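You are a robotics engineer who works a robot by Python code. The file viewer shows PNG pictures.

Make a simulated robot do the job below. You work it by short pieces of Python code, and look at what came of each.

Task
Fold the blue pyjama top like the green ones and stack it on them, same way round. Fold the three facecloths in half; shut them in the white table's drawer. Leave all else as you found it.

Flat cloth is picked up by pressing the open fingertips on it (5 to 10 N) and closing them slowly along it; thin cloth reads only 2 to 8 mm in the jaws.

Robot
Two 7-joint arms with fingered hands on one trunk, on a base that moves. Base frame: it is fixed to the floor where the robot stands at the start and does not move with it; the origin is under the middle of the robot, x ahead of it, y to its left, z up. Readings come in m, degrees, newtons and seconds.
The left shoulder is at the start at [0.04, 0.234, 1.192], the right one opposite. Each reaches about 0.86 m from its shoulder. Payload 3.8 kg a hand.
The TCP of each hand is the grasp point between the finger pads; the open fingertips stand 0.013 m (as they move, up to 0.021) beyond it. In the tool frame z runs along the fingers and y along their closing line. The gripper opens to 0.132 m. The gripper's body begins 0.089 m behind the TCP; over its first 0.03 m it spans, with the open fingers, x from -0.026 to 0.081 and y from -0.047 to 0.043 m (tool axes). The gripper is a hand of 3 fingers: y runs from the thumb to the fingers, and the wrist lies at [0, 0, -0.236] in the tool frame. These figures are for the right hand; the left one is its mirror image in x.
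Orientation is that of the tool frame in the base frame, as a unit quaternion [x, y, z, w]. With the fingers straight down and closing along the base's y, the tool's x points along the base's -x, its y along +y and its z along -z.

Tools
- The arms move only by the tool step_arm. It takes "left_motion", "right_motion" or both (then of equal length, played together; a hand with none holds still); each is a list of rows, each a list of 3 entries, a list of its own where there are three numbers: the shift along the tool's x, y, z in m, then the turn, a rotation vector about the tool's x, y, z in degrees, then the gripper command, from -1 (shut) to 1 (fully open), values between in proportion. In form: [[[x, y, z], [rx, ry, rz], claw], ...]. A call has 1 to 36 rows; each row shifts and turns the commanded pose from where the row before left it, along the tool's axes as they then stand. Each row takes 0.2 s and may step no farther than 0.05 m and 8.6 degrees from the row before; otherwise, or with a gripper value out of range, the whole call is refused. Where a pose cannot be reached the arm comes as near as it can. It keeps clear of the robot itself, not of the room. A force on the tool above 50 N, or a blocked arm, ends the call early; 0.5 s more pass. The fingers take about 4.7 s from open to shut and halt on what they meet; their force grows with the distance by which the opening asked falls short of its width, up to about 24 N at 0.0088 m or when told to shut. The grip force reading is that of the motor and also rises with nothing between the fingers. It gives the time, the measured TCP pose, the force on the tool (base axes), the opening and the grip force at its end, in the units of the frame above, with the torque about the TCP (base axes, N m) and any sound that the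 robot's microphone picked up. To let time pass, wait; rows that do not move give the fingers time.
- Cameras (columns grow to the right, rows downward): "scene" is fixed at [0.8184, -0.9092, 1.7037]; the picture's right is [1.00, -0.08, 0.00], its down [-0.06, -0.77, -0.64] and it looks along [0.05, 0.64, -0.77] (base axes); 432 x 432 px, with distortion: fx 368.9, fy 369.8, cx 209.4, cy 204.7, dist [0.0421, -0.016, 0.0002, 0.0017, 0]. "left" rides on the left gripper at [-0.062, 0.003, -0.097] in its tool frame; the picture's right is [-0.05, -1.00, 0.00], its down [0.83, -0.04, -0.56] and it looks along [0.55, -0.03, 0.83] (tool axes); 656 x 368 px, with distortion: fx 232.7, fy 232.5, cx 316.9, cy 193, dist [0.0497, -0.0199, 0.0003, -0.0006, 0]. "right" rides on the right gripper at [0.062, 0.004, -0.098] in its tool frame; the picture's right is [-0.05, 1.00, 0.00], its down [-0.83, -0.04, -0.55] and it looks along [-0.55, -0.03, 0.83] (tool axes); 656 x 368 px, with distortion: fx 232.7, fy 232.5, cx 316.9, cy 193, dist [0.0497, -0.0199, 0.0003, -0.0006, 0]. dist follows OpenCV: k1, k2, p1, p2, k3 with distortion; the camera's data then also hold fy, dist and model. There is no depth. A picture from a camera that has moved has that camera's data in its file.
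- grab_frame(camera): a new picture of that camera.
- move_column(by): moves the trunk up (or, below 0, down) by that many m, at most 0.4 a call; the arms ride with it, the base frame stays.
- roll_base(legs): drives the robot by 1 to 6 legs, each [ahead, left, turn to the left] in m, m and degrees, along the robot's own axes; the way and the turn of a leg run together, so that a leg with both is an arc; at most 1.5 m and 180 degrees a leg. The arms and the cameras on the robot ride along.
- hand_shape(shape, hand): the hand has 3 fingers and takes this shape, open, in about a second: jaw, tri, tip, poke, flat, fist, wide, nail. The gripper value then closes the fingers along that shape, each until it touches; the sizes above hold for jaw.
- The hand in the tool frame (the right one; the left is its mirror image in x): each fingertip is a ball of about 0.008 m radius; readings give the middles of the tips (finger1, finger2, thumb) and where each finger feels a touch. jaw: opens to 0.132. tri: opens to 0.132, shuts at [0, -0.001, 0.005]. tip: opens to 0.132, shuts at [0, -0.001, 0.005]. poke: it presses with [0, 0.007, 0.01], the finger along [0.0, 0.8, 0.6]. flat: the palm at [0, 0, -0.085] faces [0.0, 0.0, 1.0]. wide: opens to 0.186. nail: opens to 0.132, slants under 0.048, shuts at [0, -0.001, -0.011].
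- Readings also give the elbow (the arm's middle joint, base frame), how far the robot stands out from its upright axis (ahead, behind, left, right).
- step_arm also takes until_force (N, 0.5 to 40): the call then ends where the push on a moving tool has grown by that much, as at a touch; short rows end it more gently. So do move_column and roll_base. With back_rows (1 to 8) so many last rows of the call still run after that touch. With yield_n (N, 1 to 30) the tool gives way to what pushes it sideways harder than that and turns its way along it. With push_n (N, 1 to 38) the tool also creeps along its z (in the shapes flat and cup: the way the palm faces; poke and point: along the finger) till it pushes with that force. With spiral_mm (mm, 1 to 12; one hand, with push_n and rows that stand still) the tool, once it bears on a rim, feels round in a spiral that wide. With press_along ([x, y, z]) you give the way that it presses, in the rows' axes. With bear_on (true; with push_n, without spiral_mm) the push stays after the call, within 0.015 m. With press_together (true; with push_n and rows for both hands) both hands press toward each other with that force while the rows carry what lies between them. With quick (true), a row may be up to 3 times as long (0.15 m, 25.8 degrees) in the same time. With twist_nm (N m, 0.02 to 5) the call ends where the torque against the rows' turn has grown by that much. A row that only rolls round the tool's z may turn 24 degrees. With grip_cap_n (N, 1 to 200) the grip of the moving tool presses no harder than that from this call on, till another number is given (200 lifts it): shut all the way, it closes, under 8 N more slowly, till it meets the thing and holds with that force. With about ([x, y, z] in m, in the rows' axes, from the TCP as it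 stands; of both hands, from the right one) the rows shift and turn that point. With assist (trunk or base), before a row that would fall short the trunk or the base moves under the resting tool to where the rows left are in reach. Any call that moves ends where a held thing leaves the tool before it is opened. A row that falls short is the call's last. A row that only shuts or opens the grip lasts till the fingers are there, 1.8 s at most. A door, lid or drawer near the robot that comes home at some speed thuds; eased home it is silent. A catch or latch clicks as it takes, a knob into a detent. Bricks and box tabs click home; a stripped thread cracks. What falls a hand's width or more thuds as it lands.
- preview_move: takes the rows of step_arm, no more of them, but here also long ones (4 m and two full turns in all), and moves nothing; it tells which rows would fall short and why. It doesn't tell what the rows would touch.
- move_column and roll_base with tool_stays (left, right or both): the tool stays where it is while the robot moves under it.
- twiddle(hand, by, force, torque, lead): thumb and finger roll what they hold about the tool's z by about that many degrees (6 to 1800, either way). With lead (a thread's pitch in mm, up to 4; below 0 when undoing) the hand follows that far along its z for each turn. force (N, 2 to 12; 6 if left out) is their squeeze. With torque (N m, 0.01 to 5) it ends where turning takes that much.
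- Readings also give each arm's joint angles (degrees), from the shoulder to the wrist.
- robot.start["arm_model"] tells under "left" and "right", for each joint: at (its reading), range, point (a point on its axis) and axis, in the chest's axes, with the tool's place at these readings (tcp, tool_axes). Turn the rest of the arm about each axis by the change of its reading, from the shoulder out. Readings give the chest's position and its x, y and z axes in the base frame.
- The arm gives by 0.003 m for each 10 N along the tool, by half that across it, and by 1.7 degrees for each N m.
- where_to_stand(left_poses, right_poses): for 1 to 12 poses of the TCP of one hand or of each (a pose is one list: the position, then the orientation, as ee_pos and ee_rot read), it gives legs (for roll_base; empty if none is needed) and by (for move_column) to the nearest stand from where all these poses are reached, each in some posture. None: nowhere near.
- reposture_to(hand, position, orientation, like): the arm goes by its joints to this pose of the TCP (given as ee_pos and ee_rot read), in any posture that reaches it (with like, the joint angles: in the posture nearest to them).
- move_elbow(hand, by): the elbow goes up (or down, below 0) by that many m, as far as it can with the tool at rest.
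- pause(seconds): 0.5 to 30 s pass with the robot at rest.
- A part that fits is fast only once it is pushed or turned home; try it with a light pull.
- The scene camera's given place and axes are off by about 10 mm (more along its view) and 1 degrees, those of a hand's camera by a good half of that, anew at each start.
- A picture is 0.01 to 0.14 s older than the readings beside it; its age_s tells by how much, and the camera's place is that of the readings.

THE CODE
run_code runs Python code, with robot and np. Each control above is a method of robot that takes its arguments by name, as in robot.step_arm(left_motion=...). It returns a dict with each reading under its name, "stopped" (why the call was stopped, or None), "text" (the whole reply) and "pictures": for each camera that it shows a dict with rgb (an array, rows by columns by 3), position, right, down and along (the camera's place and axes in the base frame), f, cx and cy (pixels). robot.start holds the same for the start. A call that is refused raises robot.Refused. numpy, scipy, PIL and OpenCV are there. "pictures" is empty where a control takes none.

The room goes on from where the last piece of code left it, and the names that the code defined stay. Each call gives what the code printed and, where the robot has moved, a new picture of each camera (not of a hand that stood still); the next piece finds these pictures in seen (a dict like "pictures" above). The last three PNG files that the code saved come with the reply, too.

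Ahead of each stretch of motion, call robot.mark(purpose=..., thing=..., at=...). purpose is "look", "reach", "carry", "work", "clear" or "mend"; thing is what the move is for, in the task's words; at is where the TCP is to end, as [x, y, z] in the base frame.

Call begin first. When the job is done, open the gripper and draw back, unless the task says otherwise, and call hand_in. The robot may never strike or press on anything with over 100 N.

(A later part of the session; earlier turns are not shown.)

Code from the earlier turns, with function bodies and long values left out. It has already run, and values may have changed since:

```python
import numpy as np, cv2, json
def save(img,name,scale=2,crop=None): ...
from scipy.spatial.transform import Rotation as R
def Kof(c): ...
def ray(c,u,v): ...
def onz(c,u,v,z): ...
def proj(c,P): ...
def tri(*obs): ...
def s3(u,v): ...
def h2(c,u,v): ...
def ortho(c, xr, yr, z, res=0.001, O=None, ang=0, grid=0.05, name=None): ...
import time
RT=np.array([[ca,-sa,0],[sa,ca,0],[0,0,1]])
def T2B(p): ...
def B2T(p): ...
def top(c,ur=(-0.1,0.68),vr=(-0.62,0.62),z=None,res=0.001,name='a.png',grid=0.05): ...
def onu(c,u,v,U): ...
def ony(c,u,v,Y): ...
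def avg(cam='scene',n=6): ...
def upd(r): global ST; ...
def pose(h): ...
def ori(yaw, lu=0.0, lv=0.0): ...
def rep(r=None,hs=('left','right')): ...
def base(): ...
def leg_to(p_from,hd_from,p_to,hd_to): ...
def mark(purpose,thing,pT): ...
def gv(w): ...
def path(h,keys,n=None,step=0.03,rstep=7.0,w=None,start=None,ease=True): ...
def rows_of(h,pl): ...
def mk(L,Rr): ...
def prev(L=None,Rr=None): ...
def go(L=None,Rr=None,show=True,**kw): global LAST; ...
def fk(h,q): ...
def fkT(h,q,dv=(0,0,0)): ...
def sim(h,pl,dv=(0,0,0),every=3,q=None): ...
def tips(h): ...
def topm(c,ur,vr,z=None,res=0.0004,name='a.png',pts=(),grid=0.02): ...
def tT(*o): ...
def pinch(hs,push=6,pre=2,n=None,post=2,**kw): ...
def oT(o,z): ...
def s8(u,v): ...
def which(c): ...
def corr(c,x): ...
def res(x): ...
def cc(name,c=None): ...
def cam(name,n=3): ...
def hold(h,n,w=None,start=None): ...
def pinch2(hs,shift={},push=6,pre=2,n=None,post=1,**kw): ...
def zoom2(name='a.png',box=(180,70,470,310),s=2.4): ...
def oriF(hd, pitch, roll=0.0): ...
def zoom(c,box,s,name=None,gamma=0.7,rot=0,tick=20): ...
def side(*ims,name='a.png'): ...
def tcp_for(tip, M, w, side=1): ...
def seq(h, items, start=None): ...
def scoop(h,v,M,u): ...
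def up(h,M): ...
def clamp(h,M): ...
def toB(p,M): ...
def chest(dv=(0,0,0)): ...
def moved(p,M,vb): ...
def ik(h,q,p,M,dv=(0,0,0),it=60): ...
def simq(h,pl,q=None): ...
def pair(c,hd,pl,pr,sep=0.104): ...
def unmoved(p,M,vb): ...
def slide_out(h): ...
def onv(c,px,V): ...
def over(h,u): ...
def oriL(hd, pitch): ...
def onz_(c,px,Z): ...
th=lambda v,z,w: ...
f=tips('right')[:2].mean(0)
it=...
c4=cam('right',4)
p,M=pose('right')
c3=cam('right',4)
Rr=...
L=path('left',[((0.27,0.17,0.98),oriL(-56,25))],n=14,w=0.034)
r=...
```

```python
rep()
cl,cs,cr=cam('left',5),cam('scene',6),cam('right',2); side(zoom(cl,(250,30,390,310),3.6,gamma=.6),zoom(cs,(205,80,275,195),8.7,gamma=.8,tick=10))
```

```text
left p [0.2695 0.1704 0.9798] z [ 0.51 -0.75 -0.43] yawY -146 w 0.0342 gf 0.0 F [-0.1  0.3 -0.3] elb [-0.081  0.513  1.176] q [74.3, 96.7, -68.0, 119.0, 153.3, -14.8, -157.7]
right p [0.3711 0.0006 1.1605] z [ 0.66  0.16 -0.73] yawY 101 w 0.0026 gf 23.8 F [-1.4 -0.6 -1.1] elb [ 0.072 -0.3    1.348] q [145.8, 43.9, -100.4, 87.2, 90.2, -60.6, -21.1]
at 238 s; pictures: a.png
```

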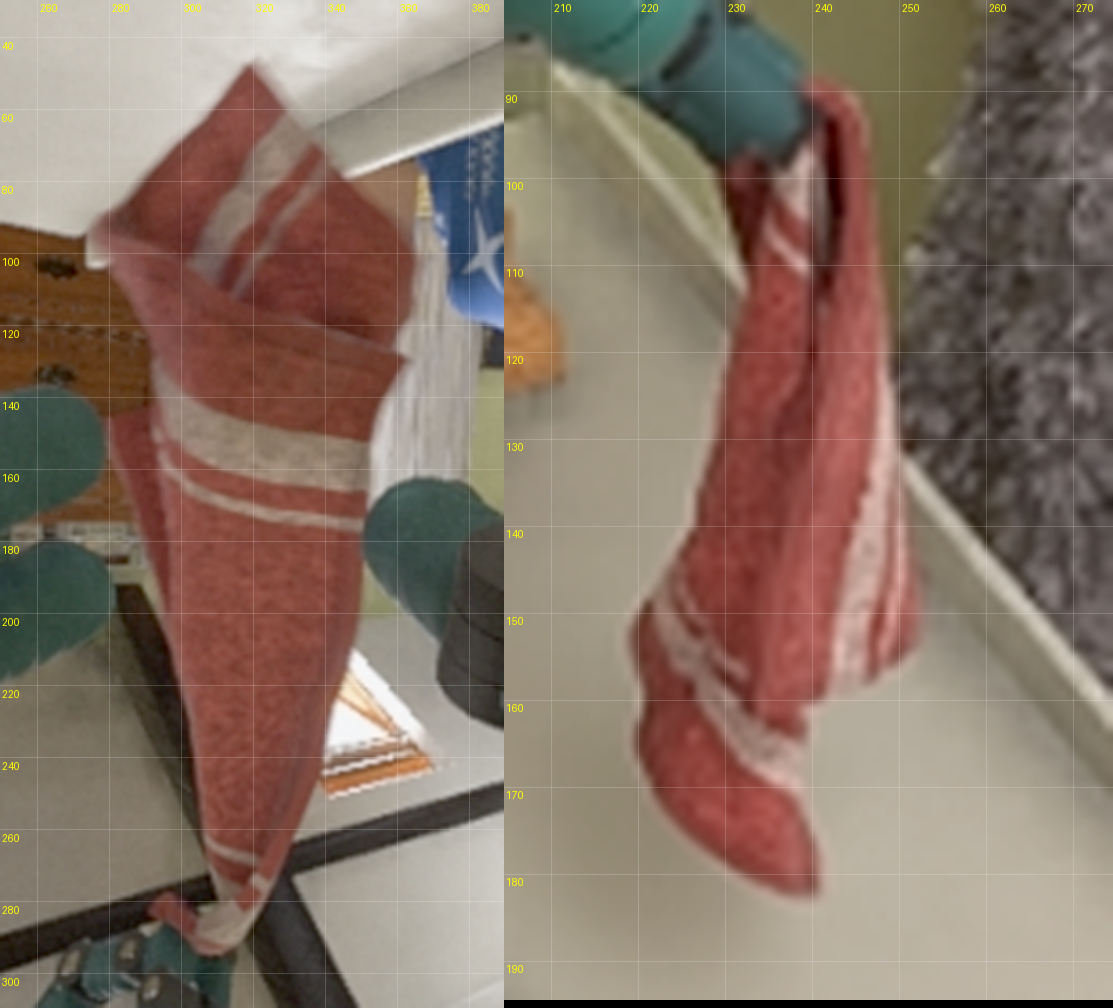

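```python
print('H',tT((cl,278.5,145),(cs,232,162)),'C',tT((cl,320,47),(cs,241,182.5)),'fold',tT((cl,274,93),(cs,219.5,165)))
o,d=ray(cl,364,129);o=B2T(o);d=RT.T@d
for t in(0.19,0.21,0.23,0.25,0.27):
    P=o+d*t; print(P.round(3),'dist to pinch %.3f'%np.linalg.norm(P-pose('right')[0]),proj(cs,T2B(P))[0].round(1),proj(cr,T2B(P))[0].round(0))
```

```text
H (array([ 0.3514, -0.0367,  0.9533]), [0.0018, 0.0018]) C (array([ 0.4004, -0.017 ,  0.8243]), [0.0018, 0.0018]) fold (array([0.3287, 0.0095, 0.9036]), [0.0085, 0.0085])
[0.341 0.128 0.943] dist to pinch 0.254 [205.2 133.9] [ 474. -123.]
[0.355 0.115 0.941] dist to pinch 0.248 [211.  135.7] [ 444. -104.]
[0.37  0.101 0.939] dist to pinch 0.243 [216.9 137.5] [416. -85.]
[0.384 0.087 0.936] dist to pinch 0.241 [222.7 139.3] [391. -68.]
[0.398 0.073 0.934] dist to pinch 0.240 [228.6 141.1] [369. -51.]
at 238 s; pictures: none, as the robot has not moved
```

```python
p,M=pose('right'); Z=R.from_euler('z',78,degrees=True).as_matrix()
Rr=path('right',[((0.31,-0.005,1.16),Z@M)],n=18)
MD=oriL(-72,30)
L=path('left',[((0.262,0.135,0.985),MD)],n=18)
mark('reach','red facecloth',(0.285,0.055,0.948))
sim('left',L,every=17);sim('right',Rr,every=9);r=prev(L,Rr)
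if 'every row' in r['text']:
    r=go(L,Rr); time.sleep(2.5); cl,cs=cam('left',4),cam('scene',5); side(zoom(cl,(230,10,400,310),3.4,gamma=.6),zoom(cs,(175,80,255,200),8.5,gamma=.8,tick=10))
```

```text
0 [0.27 0.17 0.98] err 0.000 elb [-0.08  0.51  1.18] wr [0.15 0.35 1.08] [  75.   97.  -68.  119.  153.  -15. -157.]
17 [0.26 0.14 0.98] err 0.000 elb [-0.04  0.5   1.17] wr [0.2  0.33 1.1 ] [  83.   89.  -70.  111.  147.  -34. -156.]
0 [0.37 0.   1.16] err 0.000 elb [ 0.07 -0.31  1.35] wr [ 0.21 -0.04  1.33] [ 145.   45. -100.   88.   90.  -60.  -23.]
9 [ 0.34 -0.    1.16] err 0.000 elb [ 0.08 -0.38  1.29] wr [ 0.25 -0.14  1.33] [131.  57. -85.  89. 112. -52. -81.]
17 [ 0.31 -0.    1.16] err 0.000 elb [ 0.11 -0.37  1.25] wr [ 0.31 -0.17  1.33] [ 121.   52.  -71.   72.  132.  -72. -128.]
preview: every row is in reach
left fingertips at the last pose, as now bent (base frame): [[0.779, -0.011, 0.972], [0.786, -0.02, 0.993], [0.822, 0.017, 0.983]]
right fingertips at the last pose, as now bent (base frame): [[0.89, -0.118, 1.15], [0.886, -0.102, 1.167], [0.897, -0.108, 1.16]]
stopped: None t 242.2 
left p [0.2621 0.1344 0.9855] z [ 0.27 -0.83 -0.49] yawY -162 w 0.0342 gf 0.0 F [ 0.7  0.3 -0.2] elb [-0.044  0.501  1.133] q [67.8, 86.0, -50.7, 110.0, 136.5, -37.6, -147.5]
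right p [ 0.3094 -0.0056  1.1598] z [-0.02  0.68 -0.73] yawY 179 w 0.0 gf 23.8 F [-0.6  1.4  0.3] elb [ 0.11  -0.369  1.245] q [120.3, 51.7, -70.1, 72.5, 131.2, -72.4, -127.9]
["left joints allow a turn about the tool's z of: [40.0, -340.0]", "right joints allow a turn about the tool's z of: [310.0, -50.0]"]
at 246 s; pictures: scene, right, left, a.png
```

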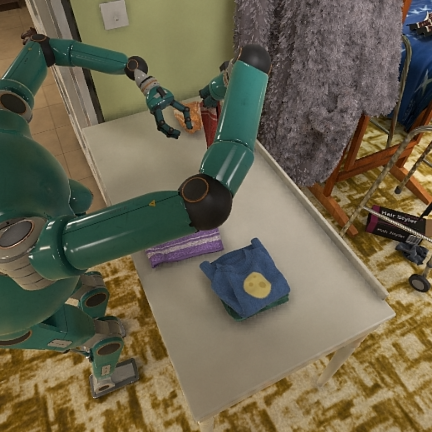

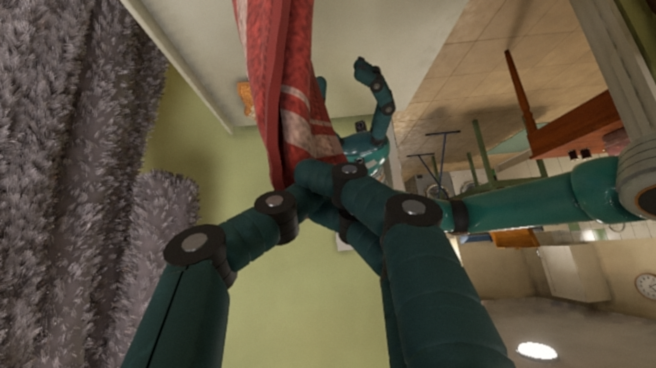

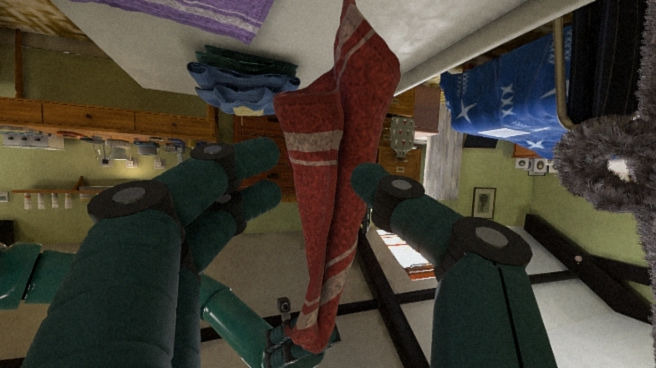

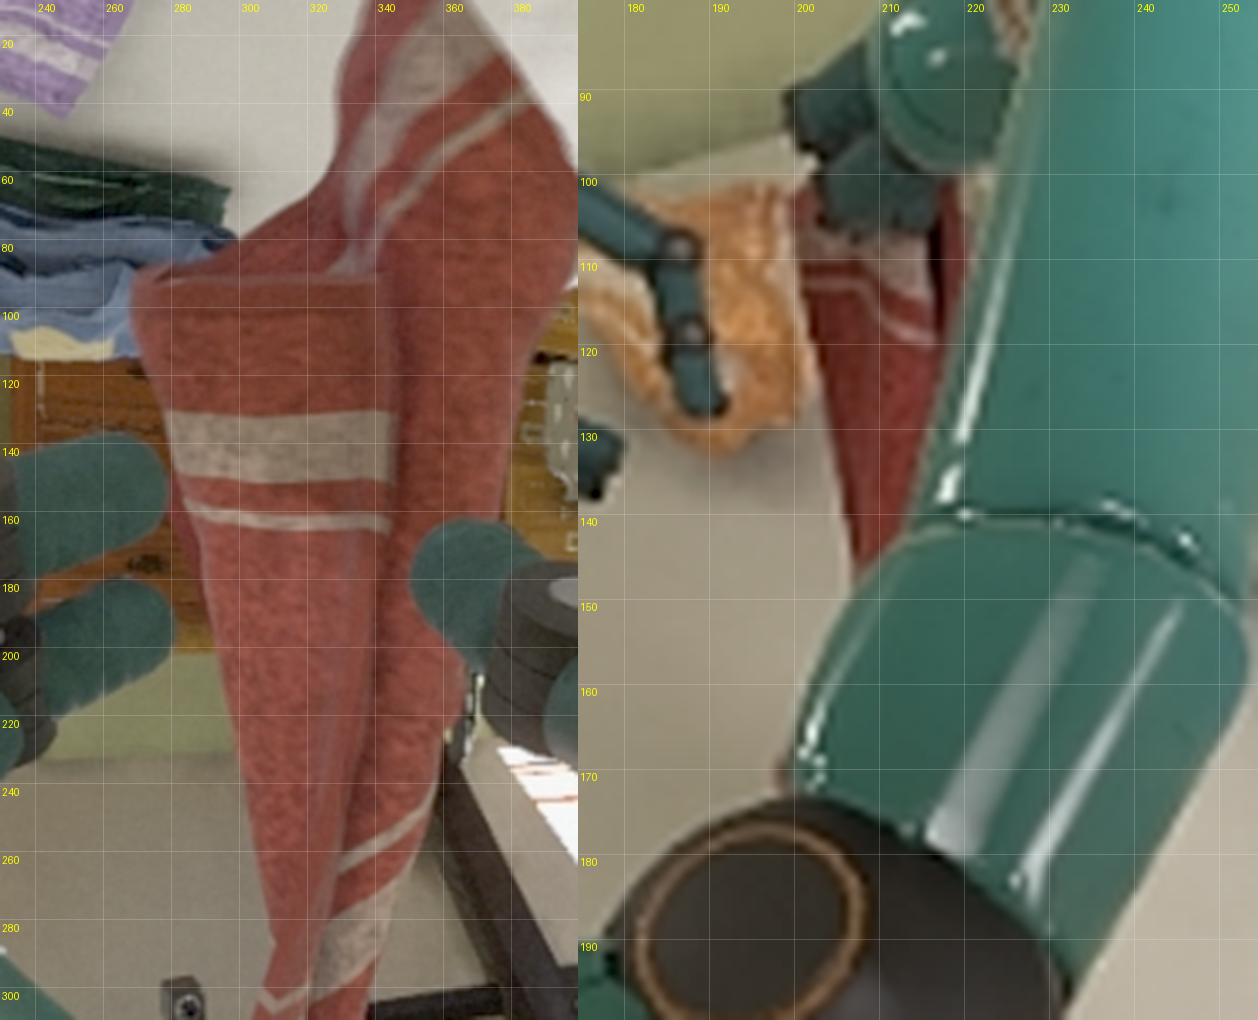

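```python
clA=cl
def atdepth(c,px,dep):
    o,d=ray(c,*px); return B2T(o+d*dep/(d@c['along']))
G=atdepth(cl,(344,92),0.204); print(G,atdepth(cl,(275,97),0.25),atdepth(cl,(344,131),0.204))
MD=oriL(-92,30)
L=path('left',[(G+(0,0,0.018)-MD[:,2]*0.045,MD)],n=9,w=0.042)
sim('left',L,every=17);r=prev(L,None)
if 'every row' in r['text']:
    r=go(L,None); cl=cam('left',5); zoom(cl,(220,10,440,310),3.4,'a.png',gamma=.6)
```

```text
[0.315  0.0473 0.9074] [ 0.266  -0.0197  0.8986] [0.3152 0.05   0.941 ]
0 [0.27 0.13 0.98] err 0.000 elb [-0.04  0.5   1.13] wr [0.2  0.33 1.1 ] [  68.   85.  -51.  109.  137.  -39. -148.]
8 [0.32 0.09 0.95] err 0.000 elb [0.05 0.42 1.07] wr [0.32 0.29 1.07] [  78.   61.  -54.   78.  136.  -65. -165.]
preview: every row is in reach
left fingertips at the last pose, as now bent (base frame): [[0.843, -0.029, 0.935], [0.847, -0.04, 0.956], [0.893, -0.017, 0.946]]
stopped: None t 250.8 
left p [0.3168 0.0865 0.9473] z [-0.03 -0.87 -0.5 ] yawY 178 w 0.0418 gf 0.1 F [ 1.5  0.3 -0.6] elb [0.053 0.417 1.058] q [74.9, 59.4, -47.1, 77.8, 131.5, -67.5, -162.5]
["left joints allow a turn about the tool's z of: [10.0, -350.0]"]
at 251 s; pictures: scene, left, a.png
```

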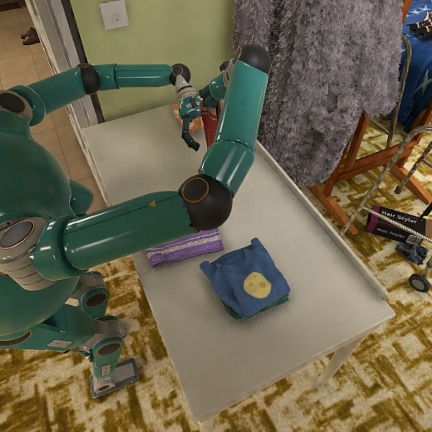

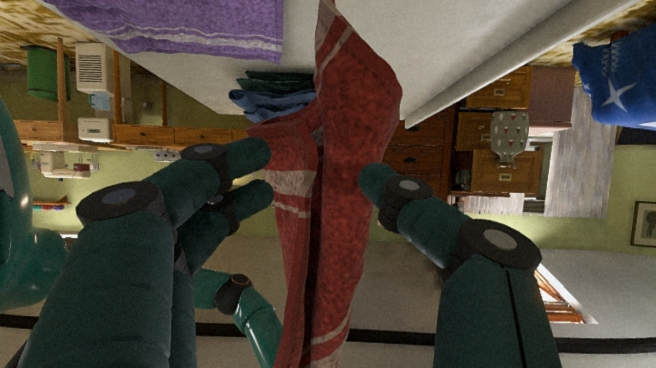

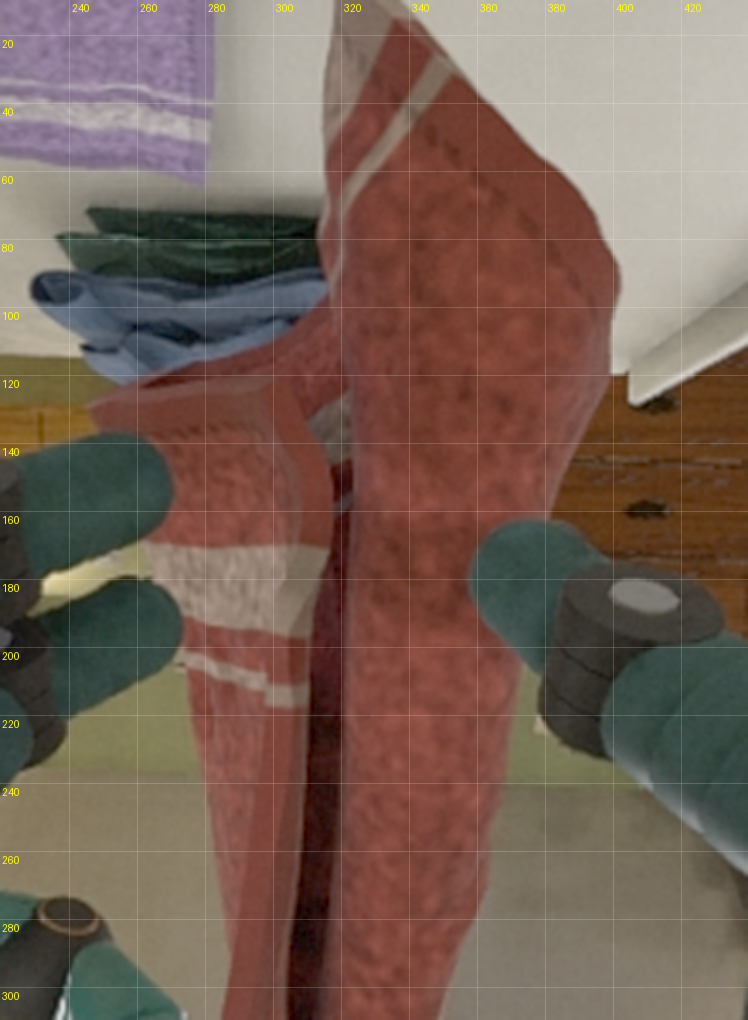

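```python
print('G',tT((clA,343,91),(cl,300,121)),'stripe',tT((clA,345,131),(cl,316,170)),tT((clA,345,163),(cl,310,214)))
print('flap fold',tT((clA,268,93),(cl,245,129)))
print('body stripe end',tT((clA,386,38),(cl,351,28)),'body bend',tT((clA,400,72),(cl,402,93)))
print('body upper stripe',tT((clA,330,263),(cl,312,343)))
print(tips('left'))
```

```text
G (array([0.3058, 0.0649, 0.9132]), [0.0003, 0.0003]) stripe (array([0.3155, 0.0508, 0.9401]), [0.001, 0.001]) (array([0.3132, 0.0573, 0.9676]), [0.0016, 0.0016])
flap fold (array([0.2556, 0.0064, 0.9057]), [0.0015, 0.0015])
body stripe end (array([0.3297, 0.0844, 0.8777]), [0.0018, 0.0018]) body bend (array([0.3612, 0.0616, 0.8923]), [0.003, 0.003])
body upper stripe (array([0.316 , 0.0281, 1.0679]), [0.0003, 0.0003])
[[0.2884 0.0895 0.934 ]
 [0.2878 0.0775 0.9548]
 [0.3467 0.0822 0.9463]]
at 251 s; pictures: none, as the robot has not moved
```

```python
MD=oriL(-95,30); w=0.026
t1=tcp_for((0.320,0.083,0.932),MD,w,-1); t2=tcp_for((0.316,0.066,0.927),MD,w,-1); t3=tcp_for((0.309,0.049,0.927),MD,w,-1)
L=seq('left',[(t1+(0.003,0.006,0.003),MD,w,4),(t1,MD,w,1),(t2,MD,w,3),(t3,MD,w,3)])
r=prev(L,None)
if 'every row' in r['text']:
    r=go(L,None); cl=cam('left',5); zoom(cl,(220,60,440,310),4,'a.png',gamma=.6)
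```

```text
preview: every row is in reach
left fingertips at the last pose, as now bent (base frame): [[0.823, -0.068, 0.917], [0.827, -0.08, 0.938], [0.882, -0.057, 0.927]]
stopped: None t 253.6 
left p [0.288  0.0552 0.9296] z [-0.07 -0.86 -0.5 ] yawY 175 w 0.0261 gf 0.0 F [ 1.6  0.  -0.7] elb [0.05  0.413 1.039] q [71.6, 57.3, -45.6, 84.0, 127.3, -65.1, -159.4]
["left joints allow a turn about the tool's z of: [20.0, -350.0]"]
at 254 s; pictures: scene, left, a.png
```

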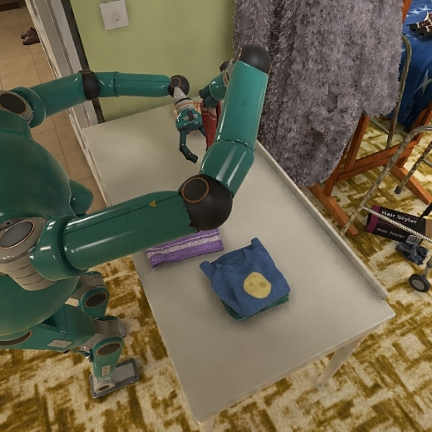

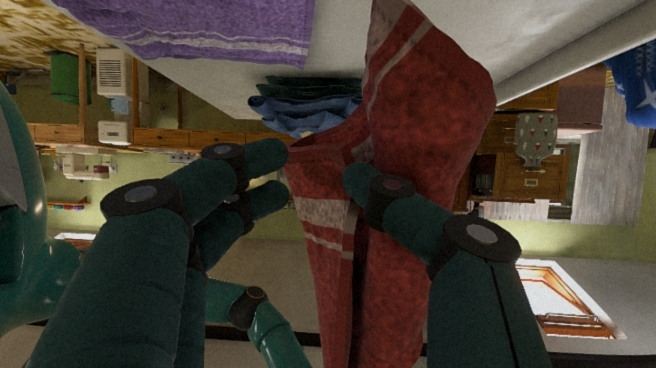

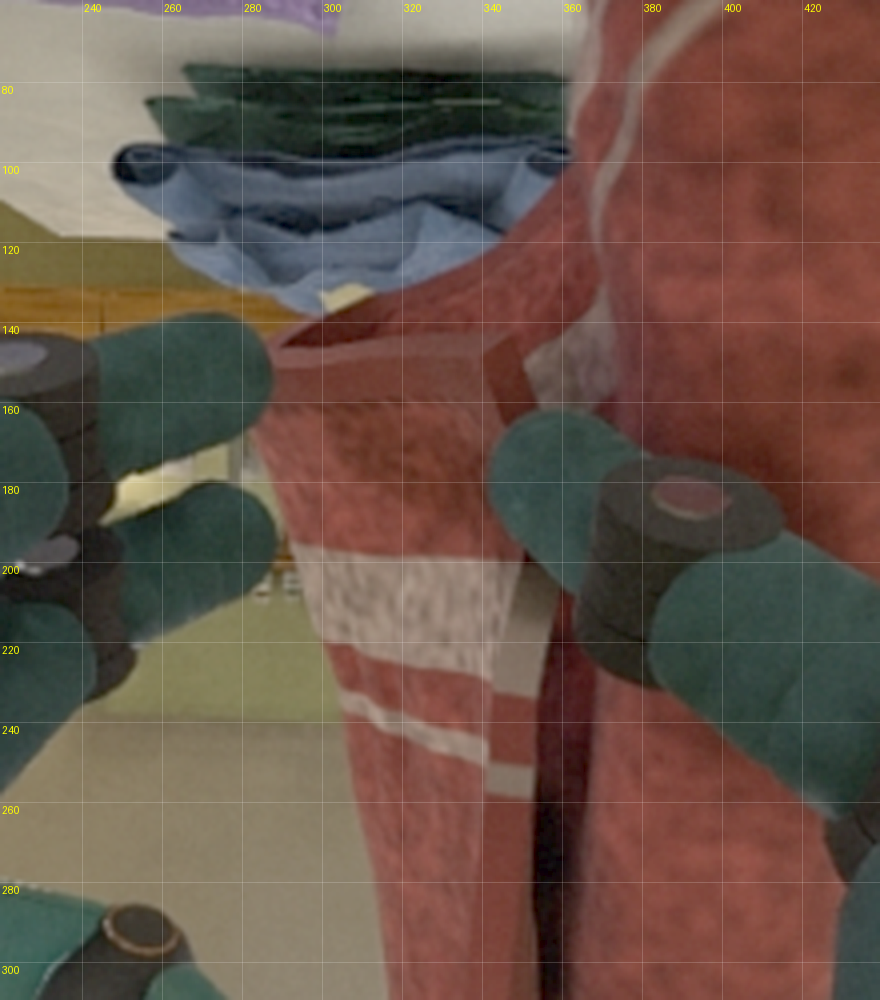

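```python
t=tips('left')[2]; print(t); w=0.034
L=seq('left',[(tcp_for(t+(0.003,0.008,-0.002),MD,w,-1),MD,w,2),(tcp_for(t+(0.012,0.006,-0.002),MD,w,-1),MD,w,2),(tcp_for(t+(0.009,-0.016,-0.001),MD,w,-1),MD,w,4)])
r=go(L,None); cl=cam('left',5); zoom(cl,(220,60,440,310),4,'a.png',gamma=.6)
```

```text
[0.3097 0.0499 0.9281]
stopped: None t 256.4 
left p [0.2945 0.0397 0.9291] z [-0.07 -0.86 -0.5 ] yawY 175 w 0.0336 gf 0.1 F [ 1.9  0.1 -1. ] elb [0.058 0.401 1.039] q [73.2, 55.1, -47.0, 82.4, 126.7, -64.2, -159.0]
["left joints allow a turn about the tool's z of: [20.0, -350.0]"]
at 257 s; pictures: scene, left, a.png
```

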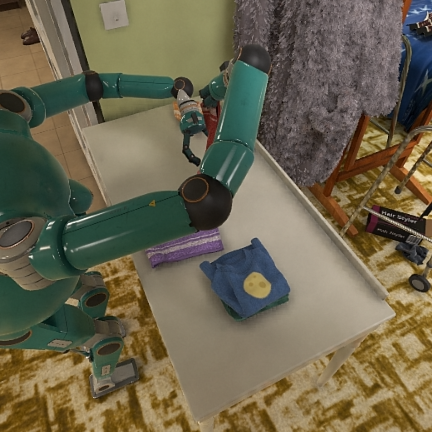

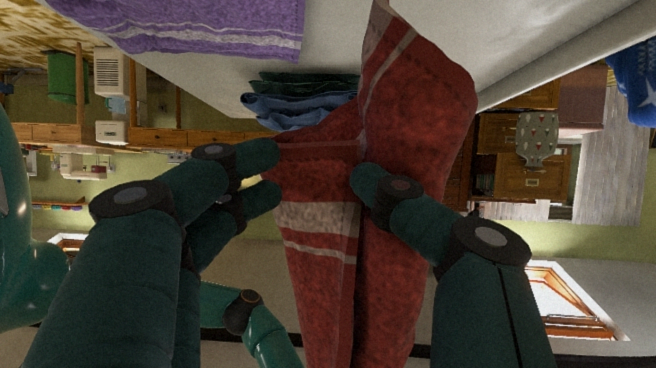

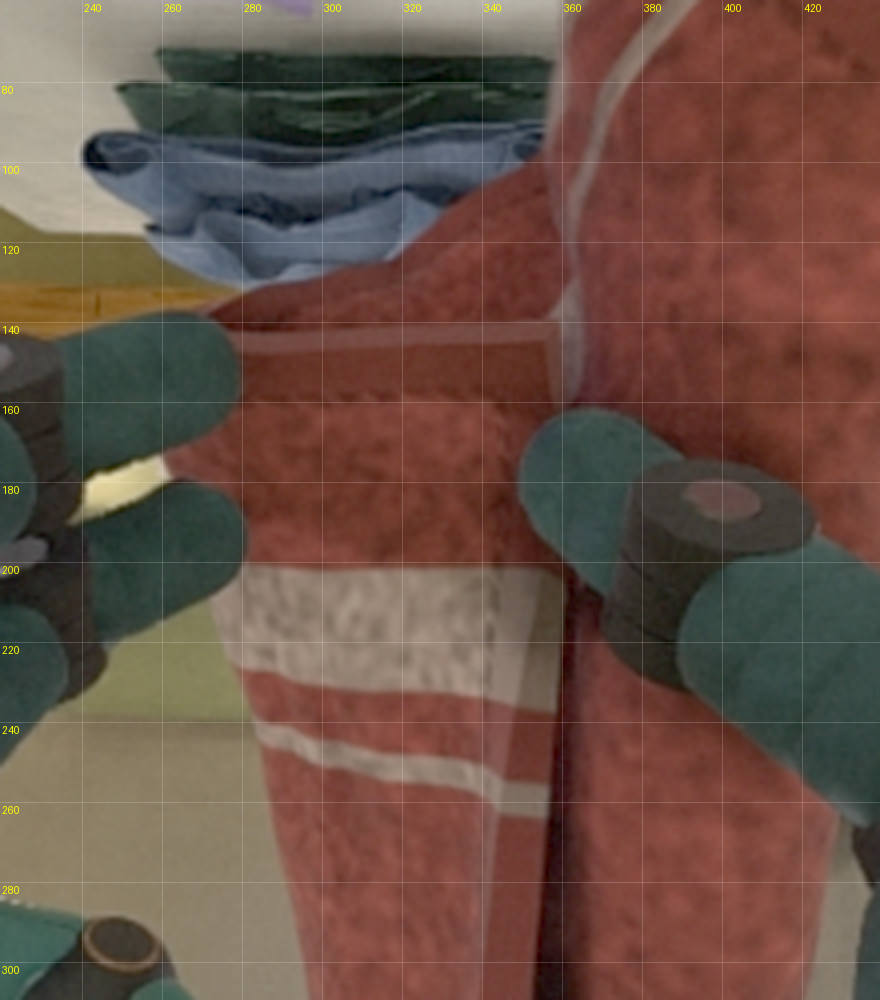

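```python
t=tips('left')[2]; print(t); w=0.038; MD=oriL(-92,22)
mark('mend','red facecloth',(0.293,0.04,0.89))
L=seq('left',[(tcp_for(t+(-0.003,0.004,-0.04),MD,w,-1),MD,w,6)])
r=prev(L,None)
if 'every row' in r['text']:
    r=go(L,None); time.sleep(1.5); clB=cl=cam('left',5); zoom(cl,(220,90,440,340),4,'a.png',gamma=.6); print(tips('left'))
```

```text
[0.3204 0.0345 0.9267]
preview: every row is in reach
left fingertips at the last pose, as now bent (base frame): [[0.834, -0.079, 0.876], [0.837, -0.087, 0.898], [0.883, -0.066, 0.888]]
stopped: None t 258.5 
left p [0.2899 0.0446 0.8892] z [-0.03 -0.93 -0.37] yawY 178 w 0.0371 gf 0.2 F [ 1.5 -0.1 -0.9] elb [0.032 0.399 0.983] q [61.8, 50.5, -38.5, 80.5, 126.8, -63.1, -166.5]
["left joints allow a turn about the tool's z of: [10.0, -360.0]"]
[[0.2632 0.0462 0.8763]
 [0.2632 0.0366 0.8985]
 [0.3169 0.04   0.8881]]
at 260 s; pictures: scene, left, a.png
```

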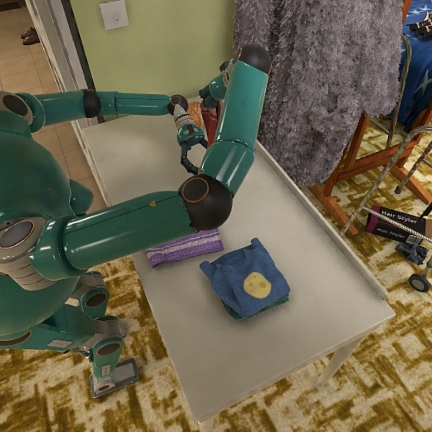

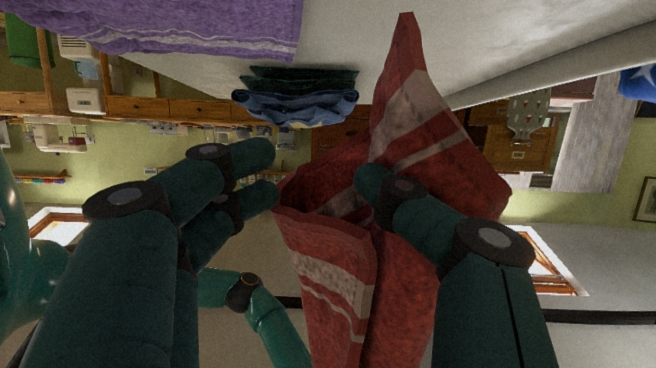

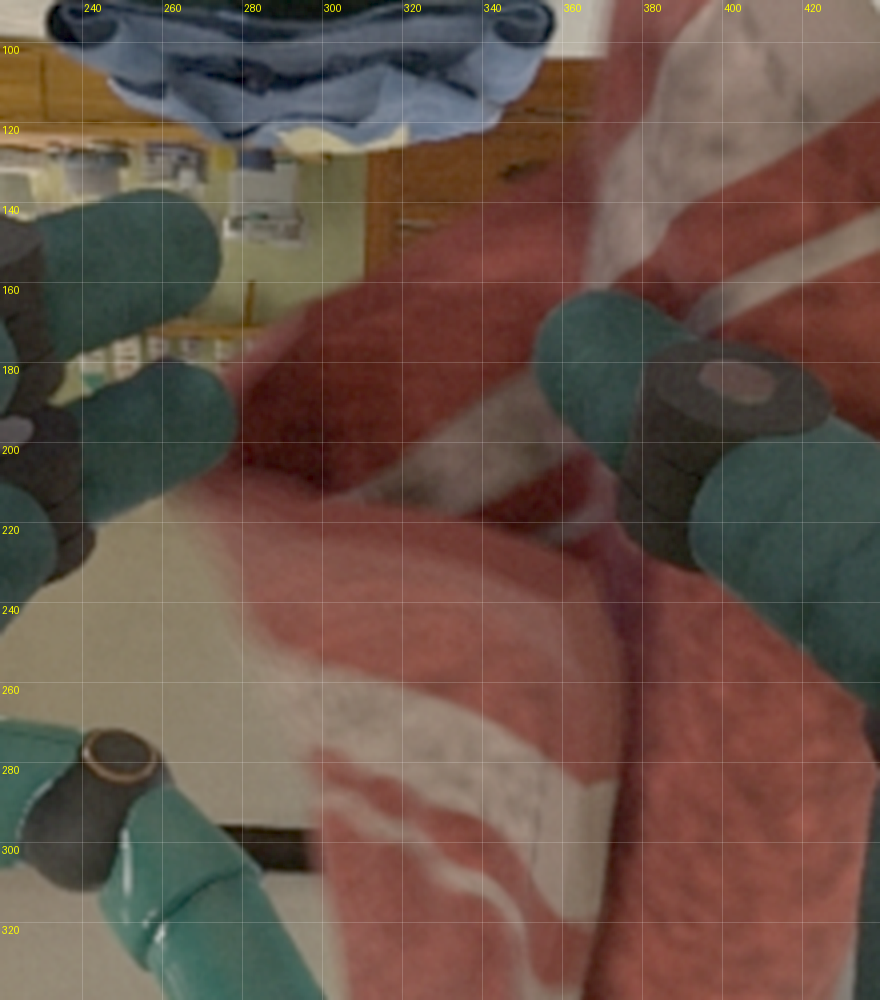

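```python
import time
time.sleep(2.5)
cl=cam('left',3); cs=cam('scene',3); cr=cam('right',3)
from PIL import Image
Image.fromarray(np.clip(cl['rgb'],0,255).astype(np.uint8)).resize((1312,736),Image.LANCZOS).save('l.png')
Image.fromarray(np.clip(cs['rgb'],0,255).astype(np.uint8)).resize((1080,1080),Image.LANCZOS).save('s.png')
Image.fromarray(np.clip(cr['rgb'],0,255).astype(np.uint8)).resize((1312,736),Image.LANCZOS).save('r.png')
print(pose('left'),pose('right'))
print(tips('left'))
```

```text
(array([0.2899, 0.0446, 0.8892]), array([[-0.0174, -0.9992, -0.0346],
       [-0.3731,  0.0386, -0.927 ],
       [ 0.9276, -0.0032, -0.3735]])) (array([ 0.3095, -0.0058,  1.1599]), array([[-0.0422, -0.999 , -0.012 ],
       [-0.7292,  0.0226,  0.6839],
       [-0.683 ,  0.0377, -0.7294]]))
[[0.2632 0.0462 0.8763]
 [0.2632 0.0366 0.8985]
 [0.3169 0.04   0.8881]]
at 261 s; pictures: l.png, s.png, r.png
```

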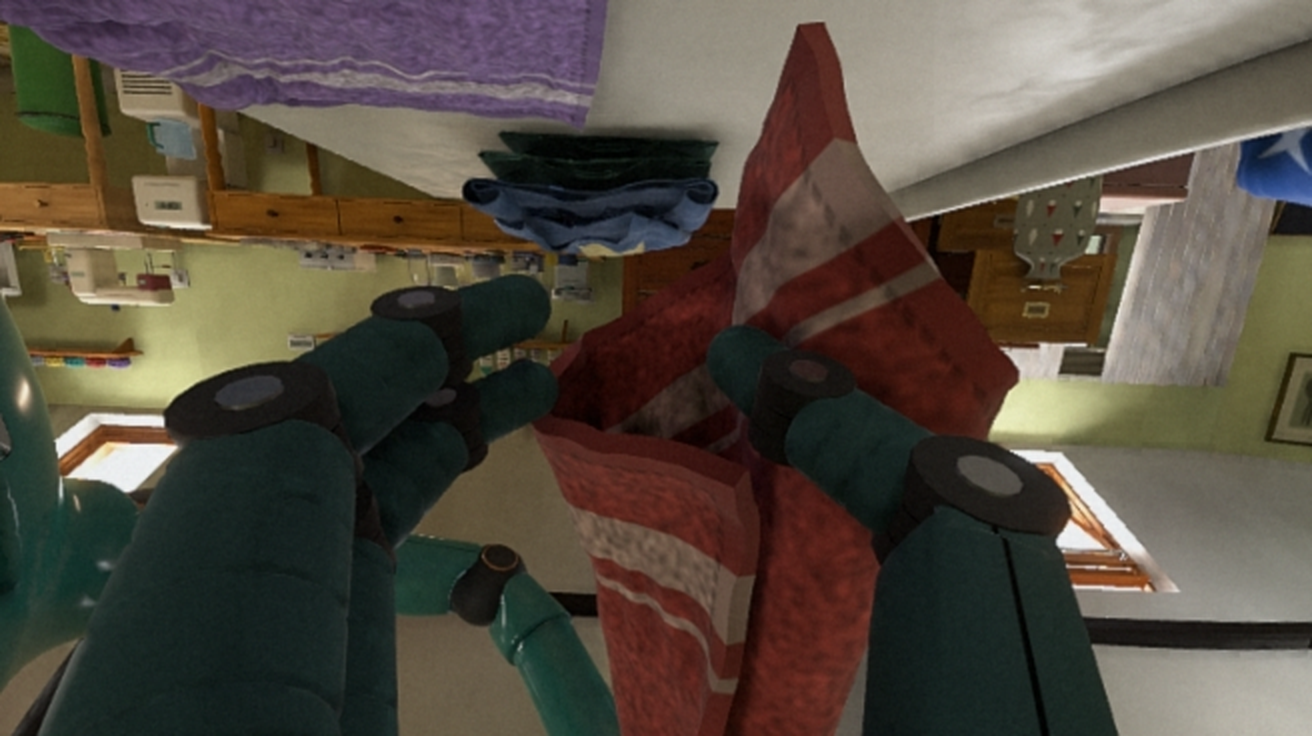

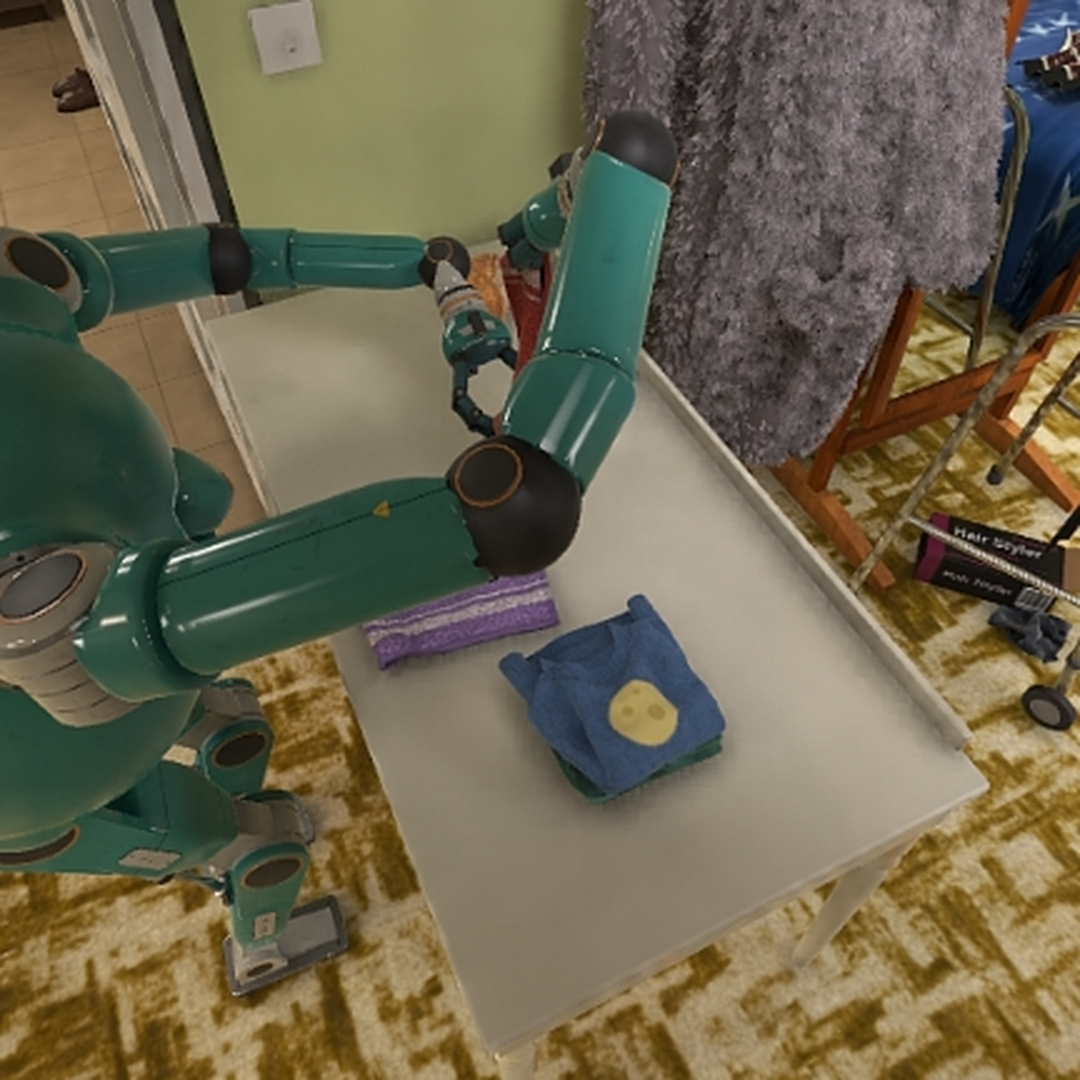

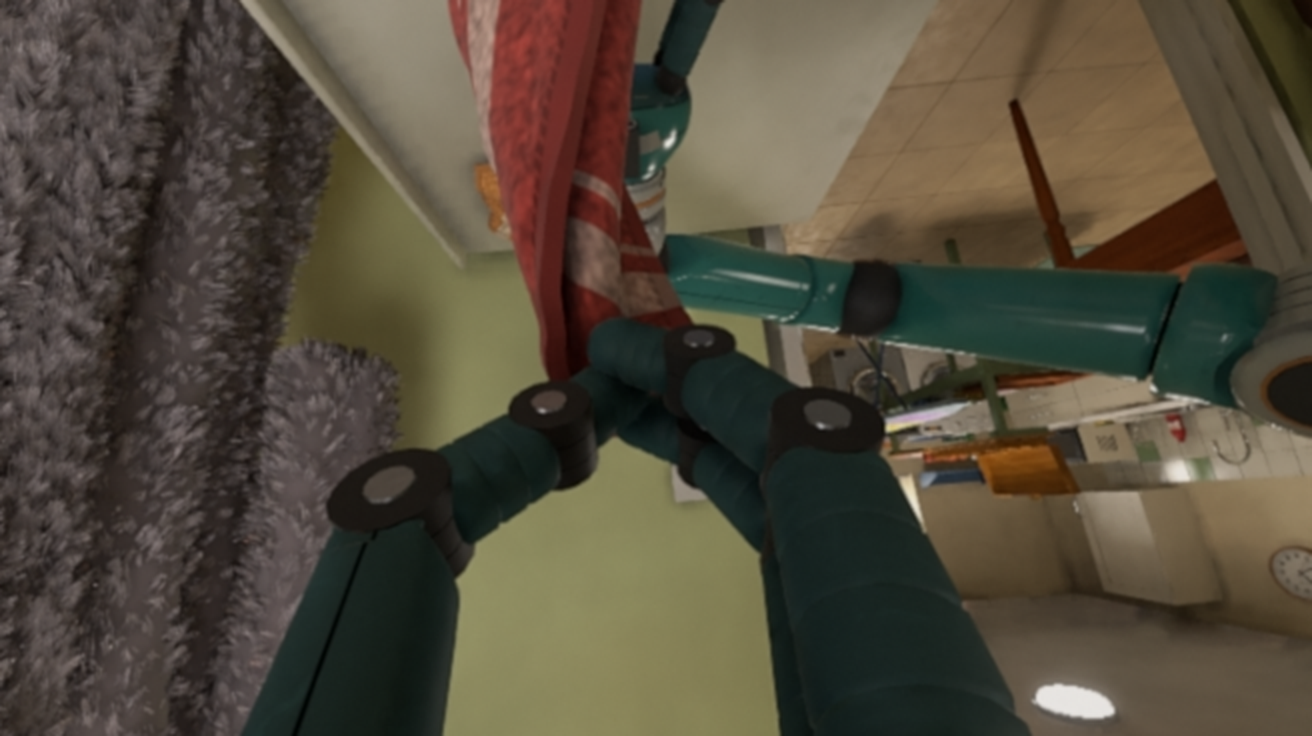

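```python
zoom(cl,(240,140,440,368),5,'a.png',0.8,tick=10)
print(B2T(cl['position']))
for px in [(372,240),(270,210),(376,288),(373,321)]:
    o,d=ray(cl,*px); oo=B2T(o); dd=B2T(o+d)-oo
    print(px,dd.round(3),[ (oo+dd*t).round(3).tolist() for t in (0.08,0.09,0.10,0.11,0.12,0.14)])
print(proj(cl,np.array([T2B(t) for t in tips('left')])))
```

```text
[0.2915 0.1534 0.8696]
(372, 240) [ 0.222 -0.898  0.379] [[0.309, 0.082, 0.9], [0.311, 0.073, 0.904], [0.314, 0.064, 0.908], [0.316, 0.055, 0.911], [0.318, 0.046, 0.915], [0.322, 0.028, 0.923]]
(270, 210) [-0.205 -0.938  0.281] [[0.275, 0.078, 0.892], [0.273, 0.069, 0.895], [0.271, 0.06, 0.898], [0.269, 0.05, 0.9], [0.267, 0.041, 0.903], [0.263, 0.022, 0.909]]
(376, 288) [ 0.231 -0.811  0.537] [[0.31, 0.088, 0.913], [0.312, 0.08, 0.918], [0.315, 0.072, 0.923], [0.317, 0.064, 0.929], [0.319, 0.056, 0.934], [0.324, 0.04, 0.945]]
(373, 321) [ 0.213 -0.748  0.628] [[0.308, 0.094, 0.92], [0.311, 0.086, 0.926], [0.313, 0.079, 0.932], [0.315, 0.071, 0.939], [0.317, 0.064, 0.945], [0.321, 0.049, 0.958]]
[[258.9395 155.9769]
 [264.6903 198.4602]
 [371.8855 183.7004]]
at 261 s; pictures: a.png
```

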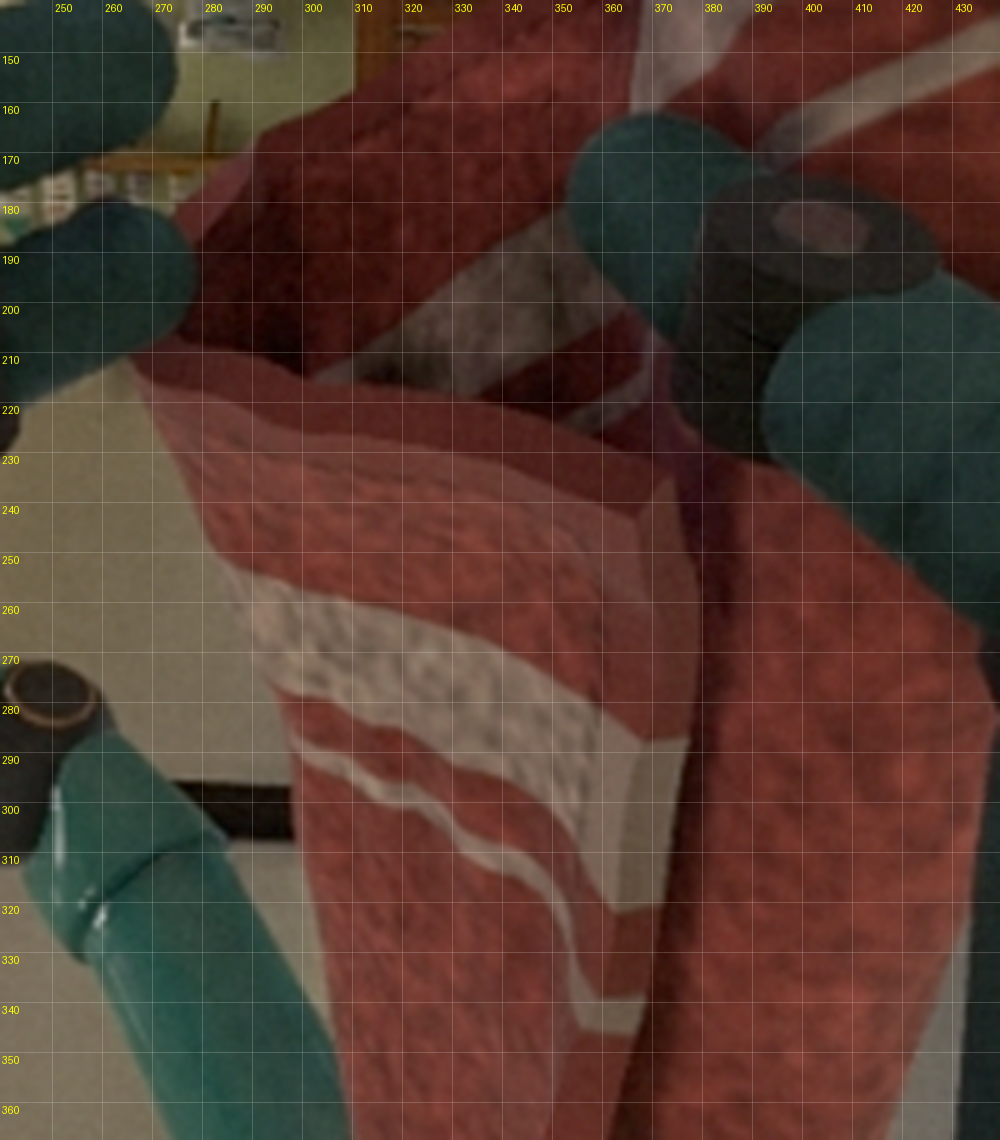

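```python
p,M=pose('left')
mark('reach','red facecloth corner',(0.294,0.046,0.927))
L=seq('left',[((0.293,0.046,0.897),M,0.047,2),((0.294,0.046,0.927),M,0.047,4)])
r=go(L,None)
time.sleep(1.5)
cl2=cam('left',3)
zoom(cl2,(160,0,560,368),3,'a.png',0.8,tick=20)
print(tips('left'))
```

```text
stopped: None t 262.9 
left p [0.2947 0.0454 0.927 ] z [-0.04 -0.93 -0.37] yawY 178 w 0.0458 gf 0.1 F [ 1.8 -0.4 -1. ] elb [0.038 0.403 0.999] q [64.4, 52.2, -37.0, 82.3, 126.9, -64.2, -162.0]
["left joints allow a turn about the tool's z of: [10.0, -350.0]"]
[[0.2639 0.0453 0.9129]
 [0.2627 0.0374 0.9364]
 [0.3262 0.0408 0.926 ]]
at 263 s; pictures: scene, left, a.png
```

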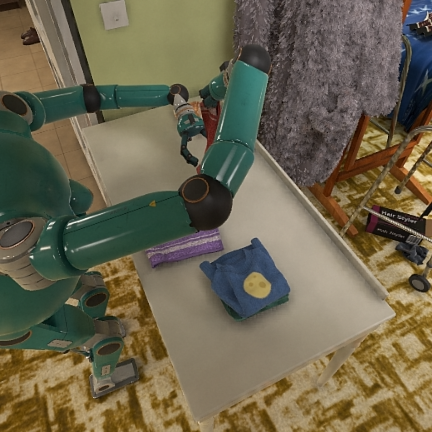

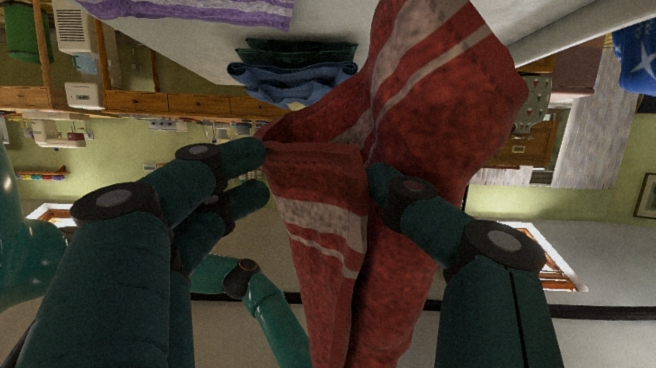

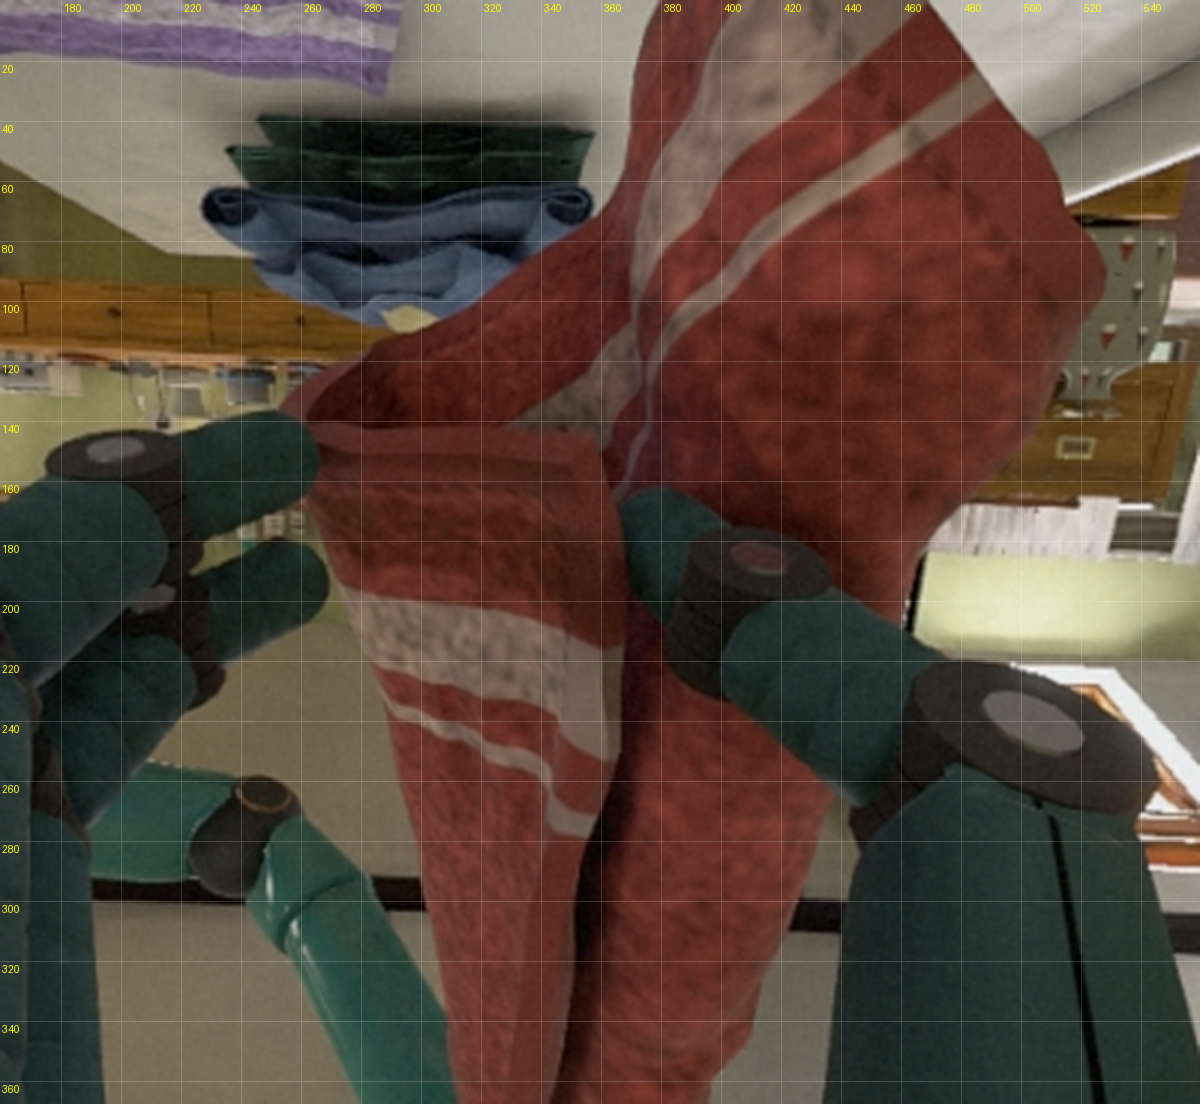

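```python
print(tT((cl,367,243),(cl2,351,156)))
print(tT((cl,368,288),(cl2,350,212)))
print(tT((cl,363,321),(cl2,347,243)))
print(tT((cl,266,210),(cl2,258,141)))
print(tT((cl,367,160),(cl2,372,100)))
print(tT((cl,509,187),(cl2,528,92)))
print(tT((cl,468,137),(cl2,490,29)))
```

```text
(array([0.3103, 0.0602, 0.9108]), [0.0022, 0.0022])
(array([0.3127, 0.0559, 0.9351]), [0.0029, 0.0029])
(array([0.3109, 0.0618, 0.9473]), [0.0023, 0.0023])
(array([0.2624, 0.0289, 0.9069]), [0.0003, 0.0003])
(array([ 0.3244, -0.0027,  0.8793]), [0.0024, 0.0024])
(array([0.3731, 0.0538, 0.8852]), [0.0019, 0.0019])
(array([0.352 , 0.0567, 0.8653]), [0.0027, 0.0027])
at 263 s; pictures: none, as the robot has not moved
```

```python
p,M=pose('left')
q=p+np.array([0.003,0.001,0.005])
L=seq('left',[(q,M,0.025,4),(q,M,0.0,5)])
L=L+[(L[-1][0],M,-1)]
r=go(L,None)
time.sleep(1.0)
cl3=cam('left',3)
zoom(cl3,(160,0,560,368),3,'a.png',0.8,tick=20)
print(tips('left'))
```

```text
stopped: None t 266.3 
left p [0.2978 0.0469 0.9319] z [-0.03 -0.93 -0.37] yawY 178 w 0.0075 gf 23.7 F [ 1.6  0.  -1. ] elb [0.041 0.403 1.001] q [65.0, 52.1, -36.7, 81.7, 127.1, -64.9, -161.8]
["left joints allow a turn about the tool's z of: [10.0, -350.0]"]
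[[0.2904 0.0491 0.9196]
 [0.2892 0.0396 0.9417]
 [0.3029 0.0464 0.9315]]
at 267 s; pictures: scene, left, a.png
```

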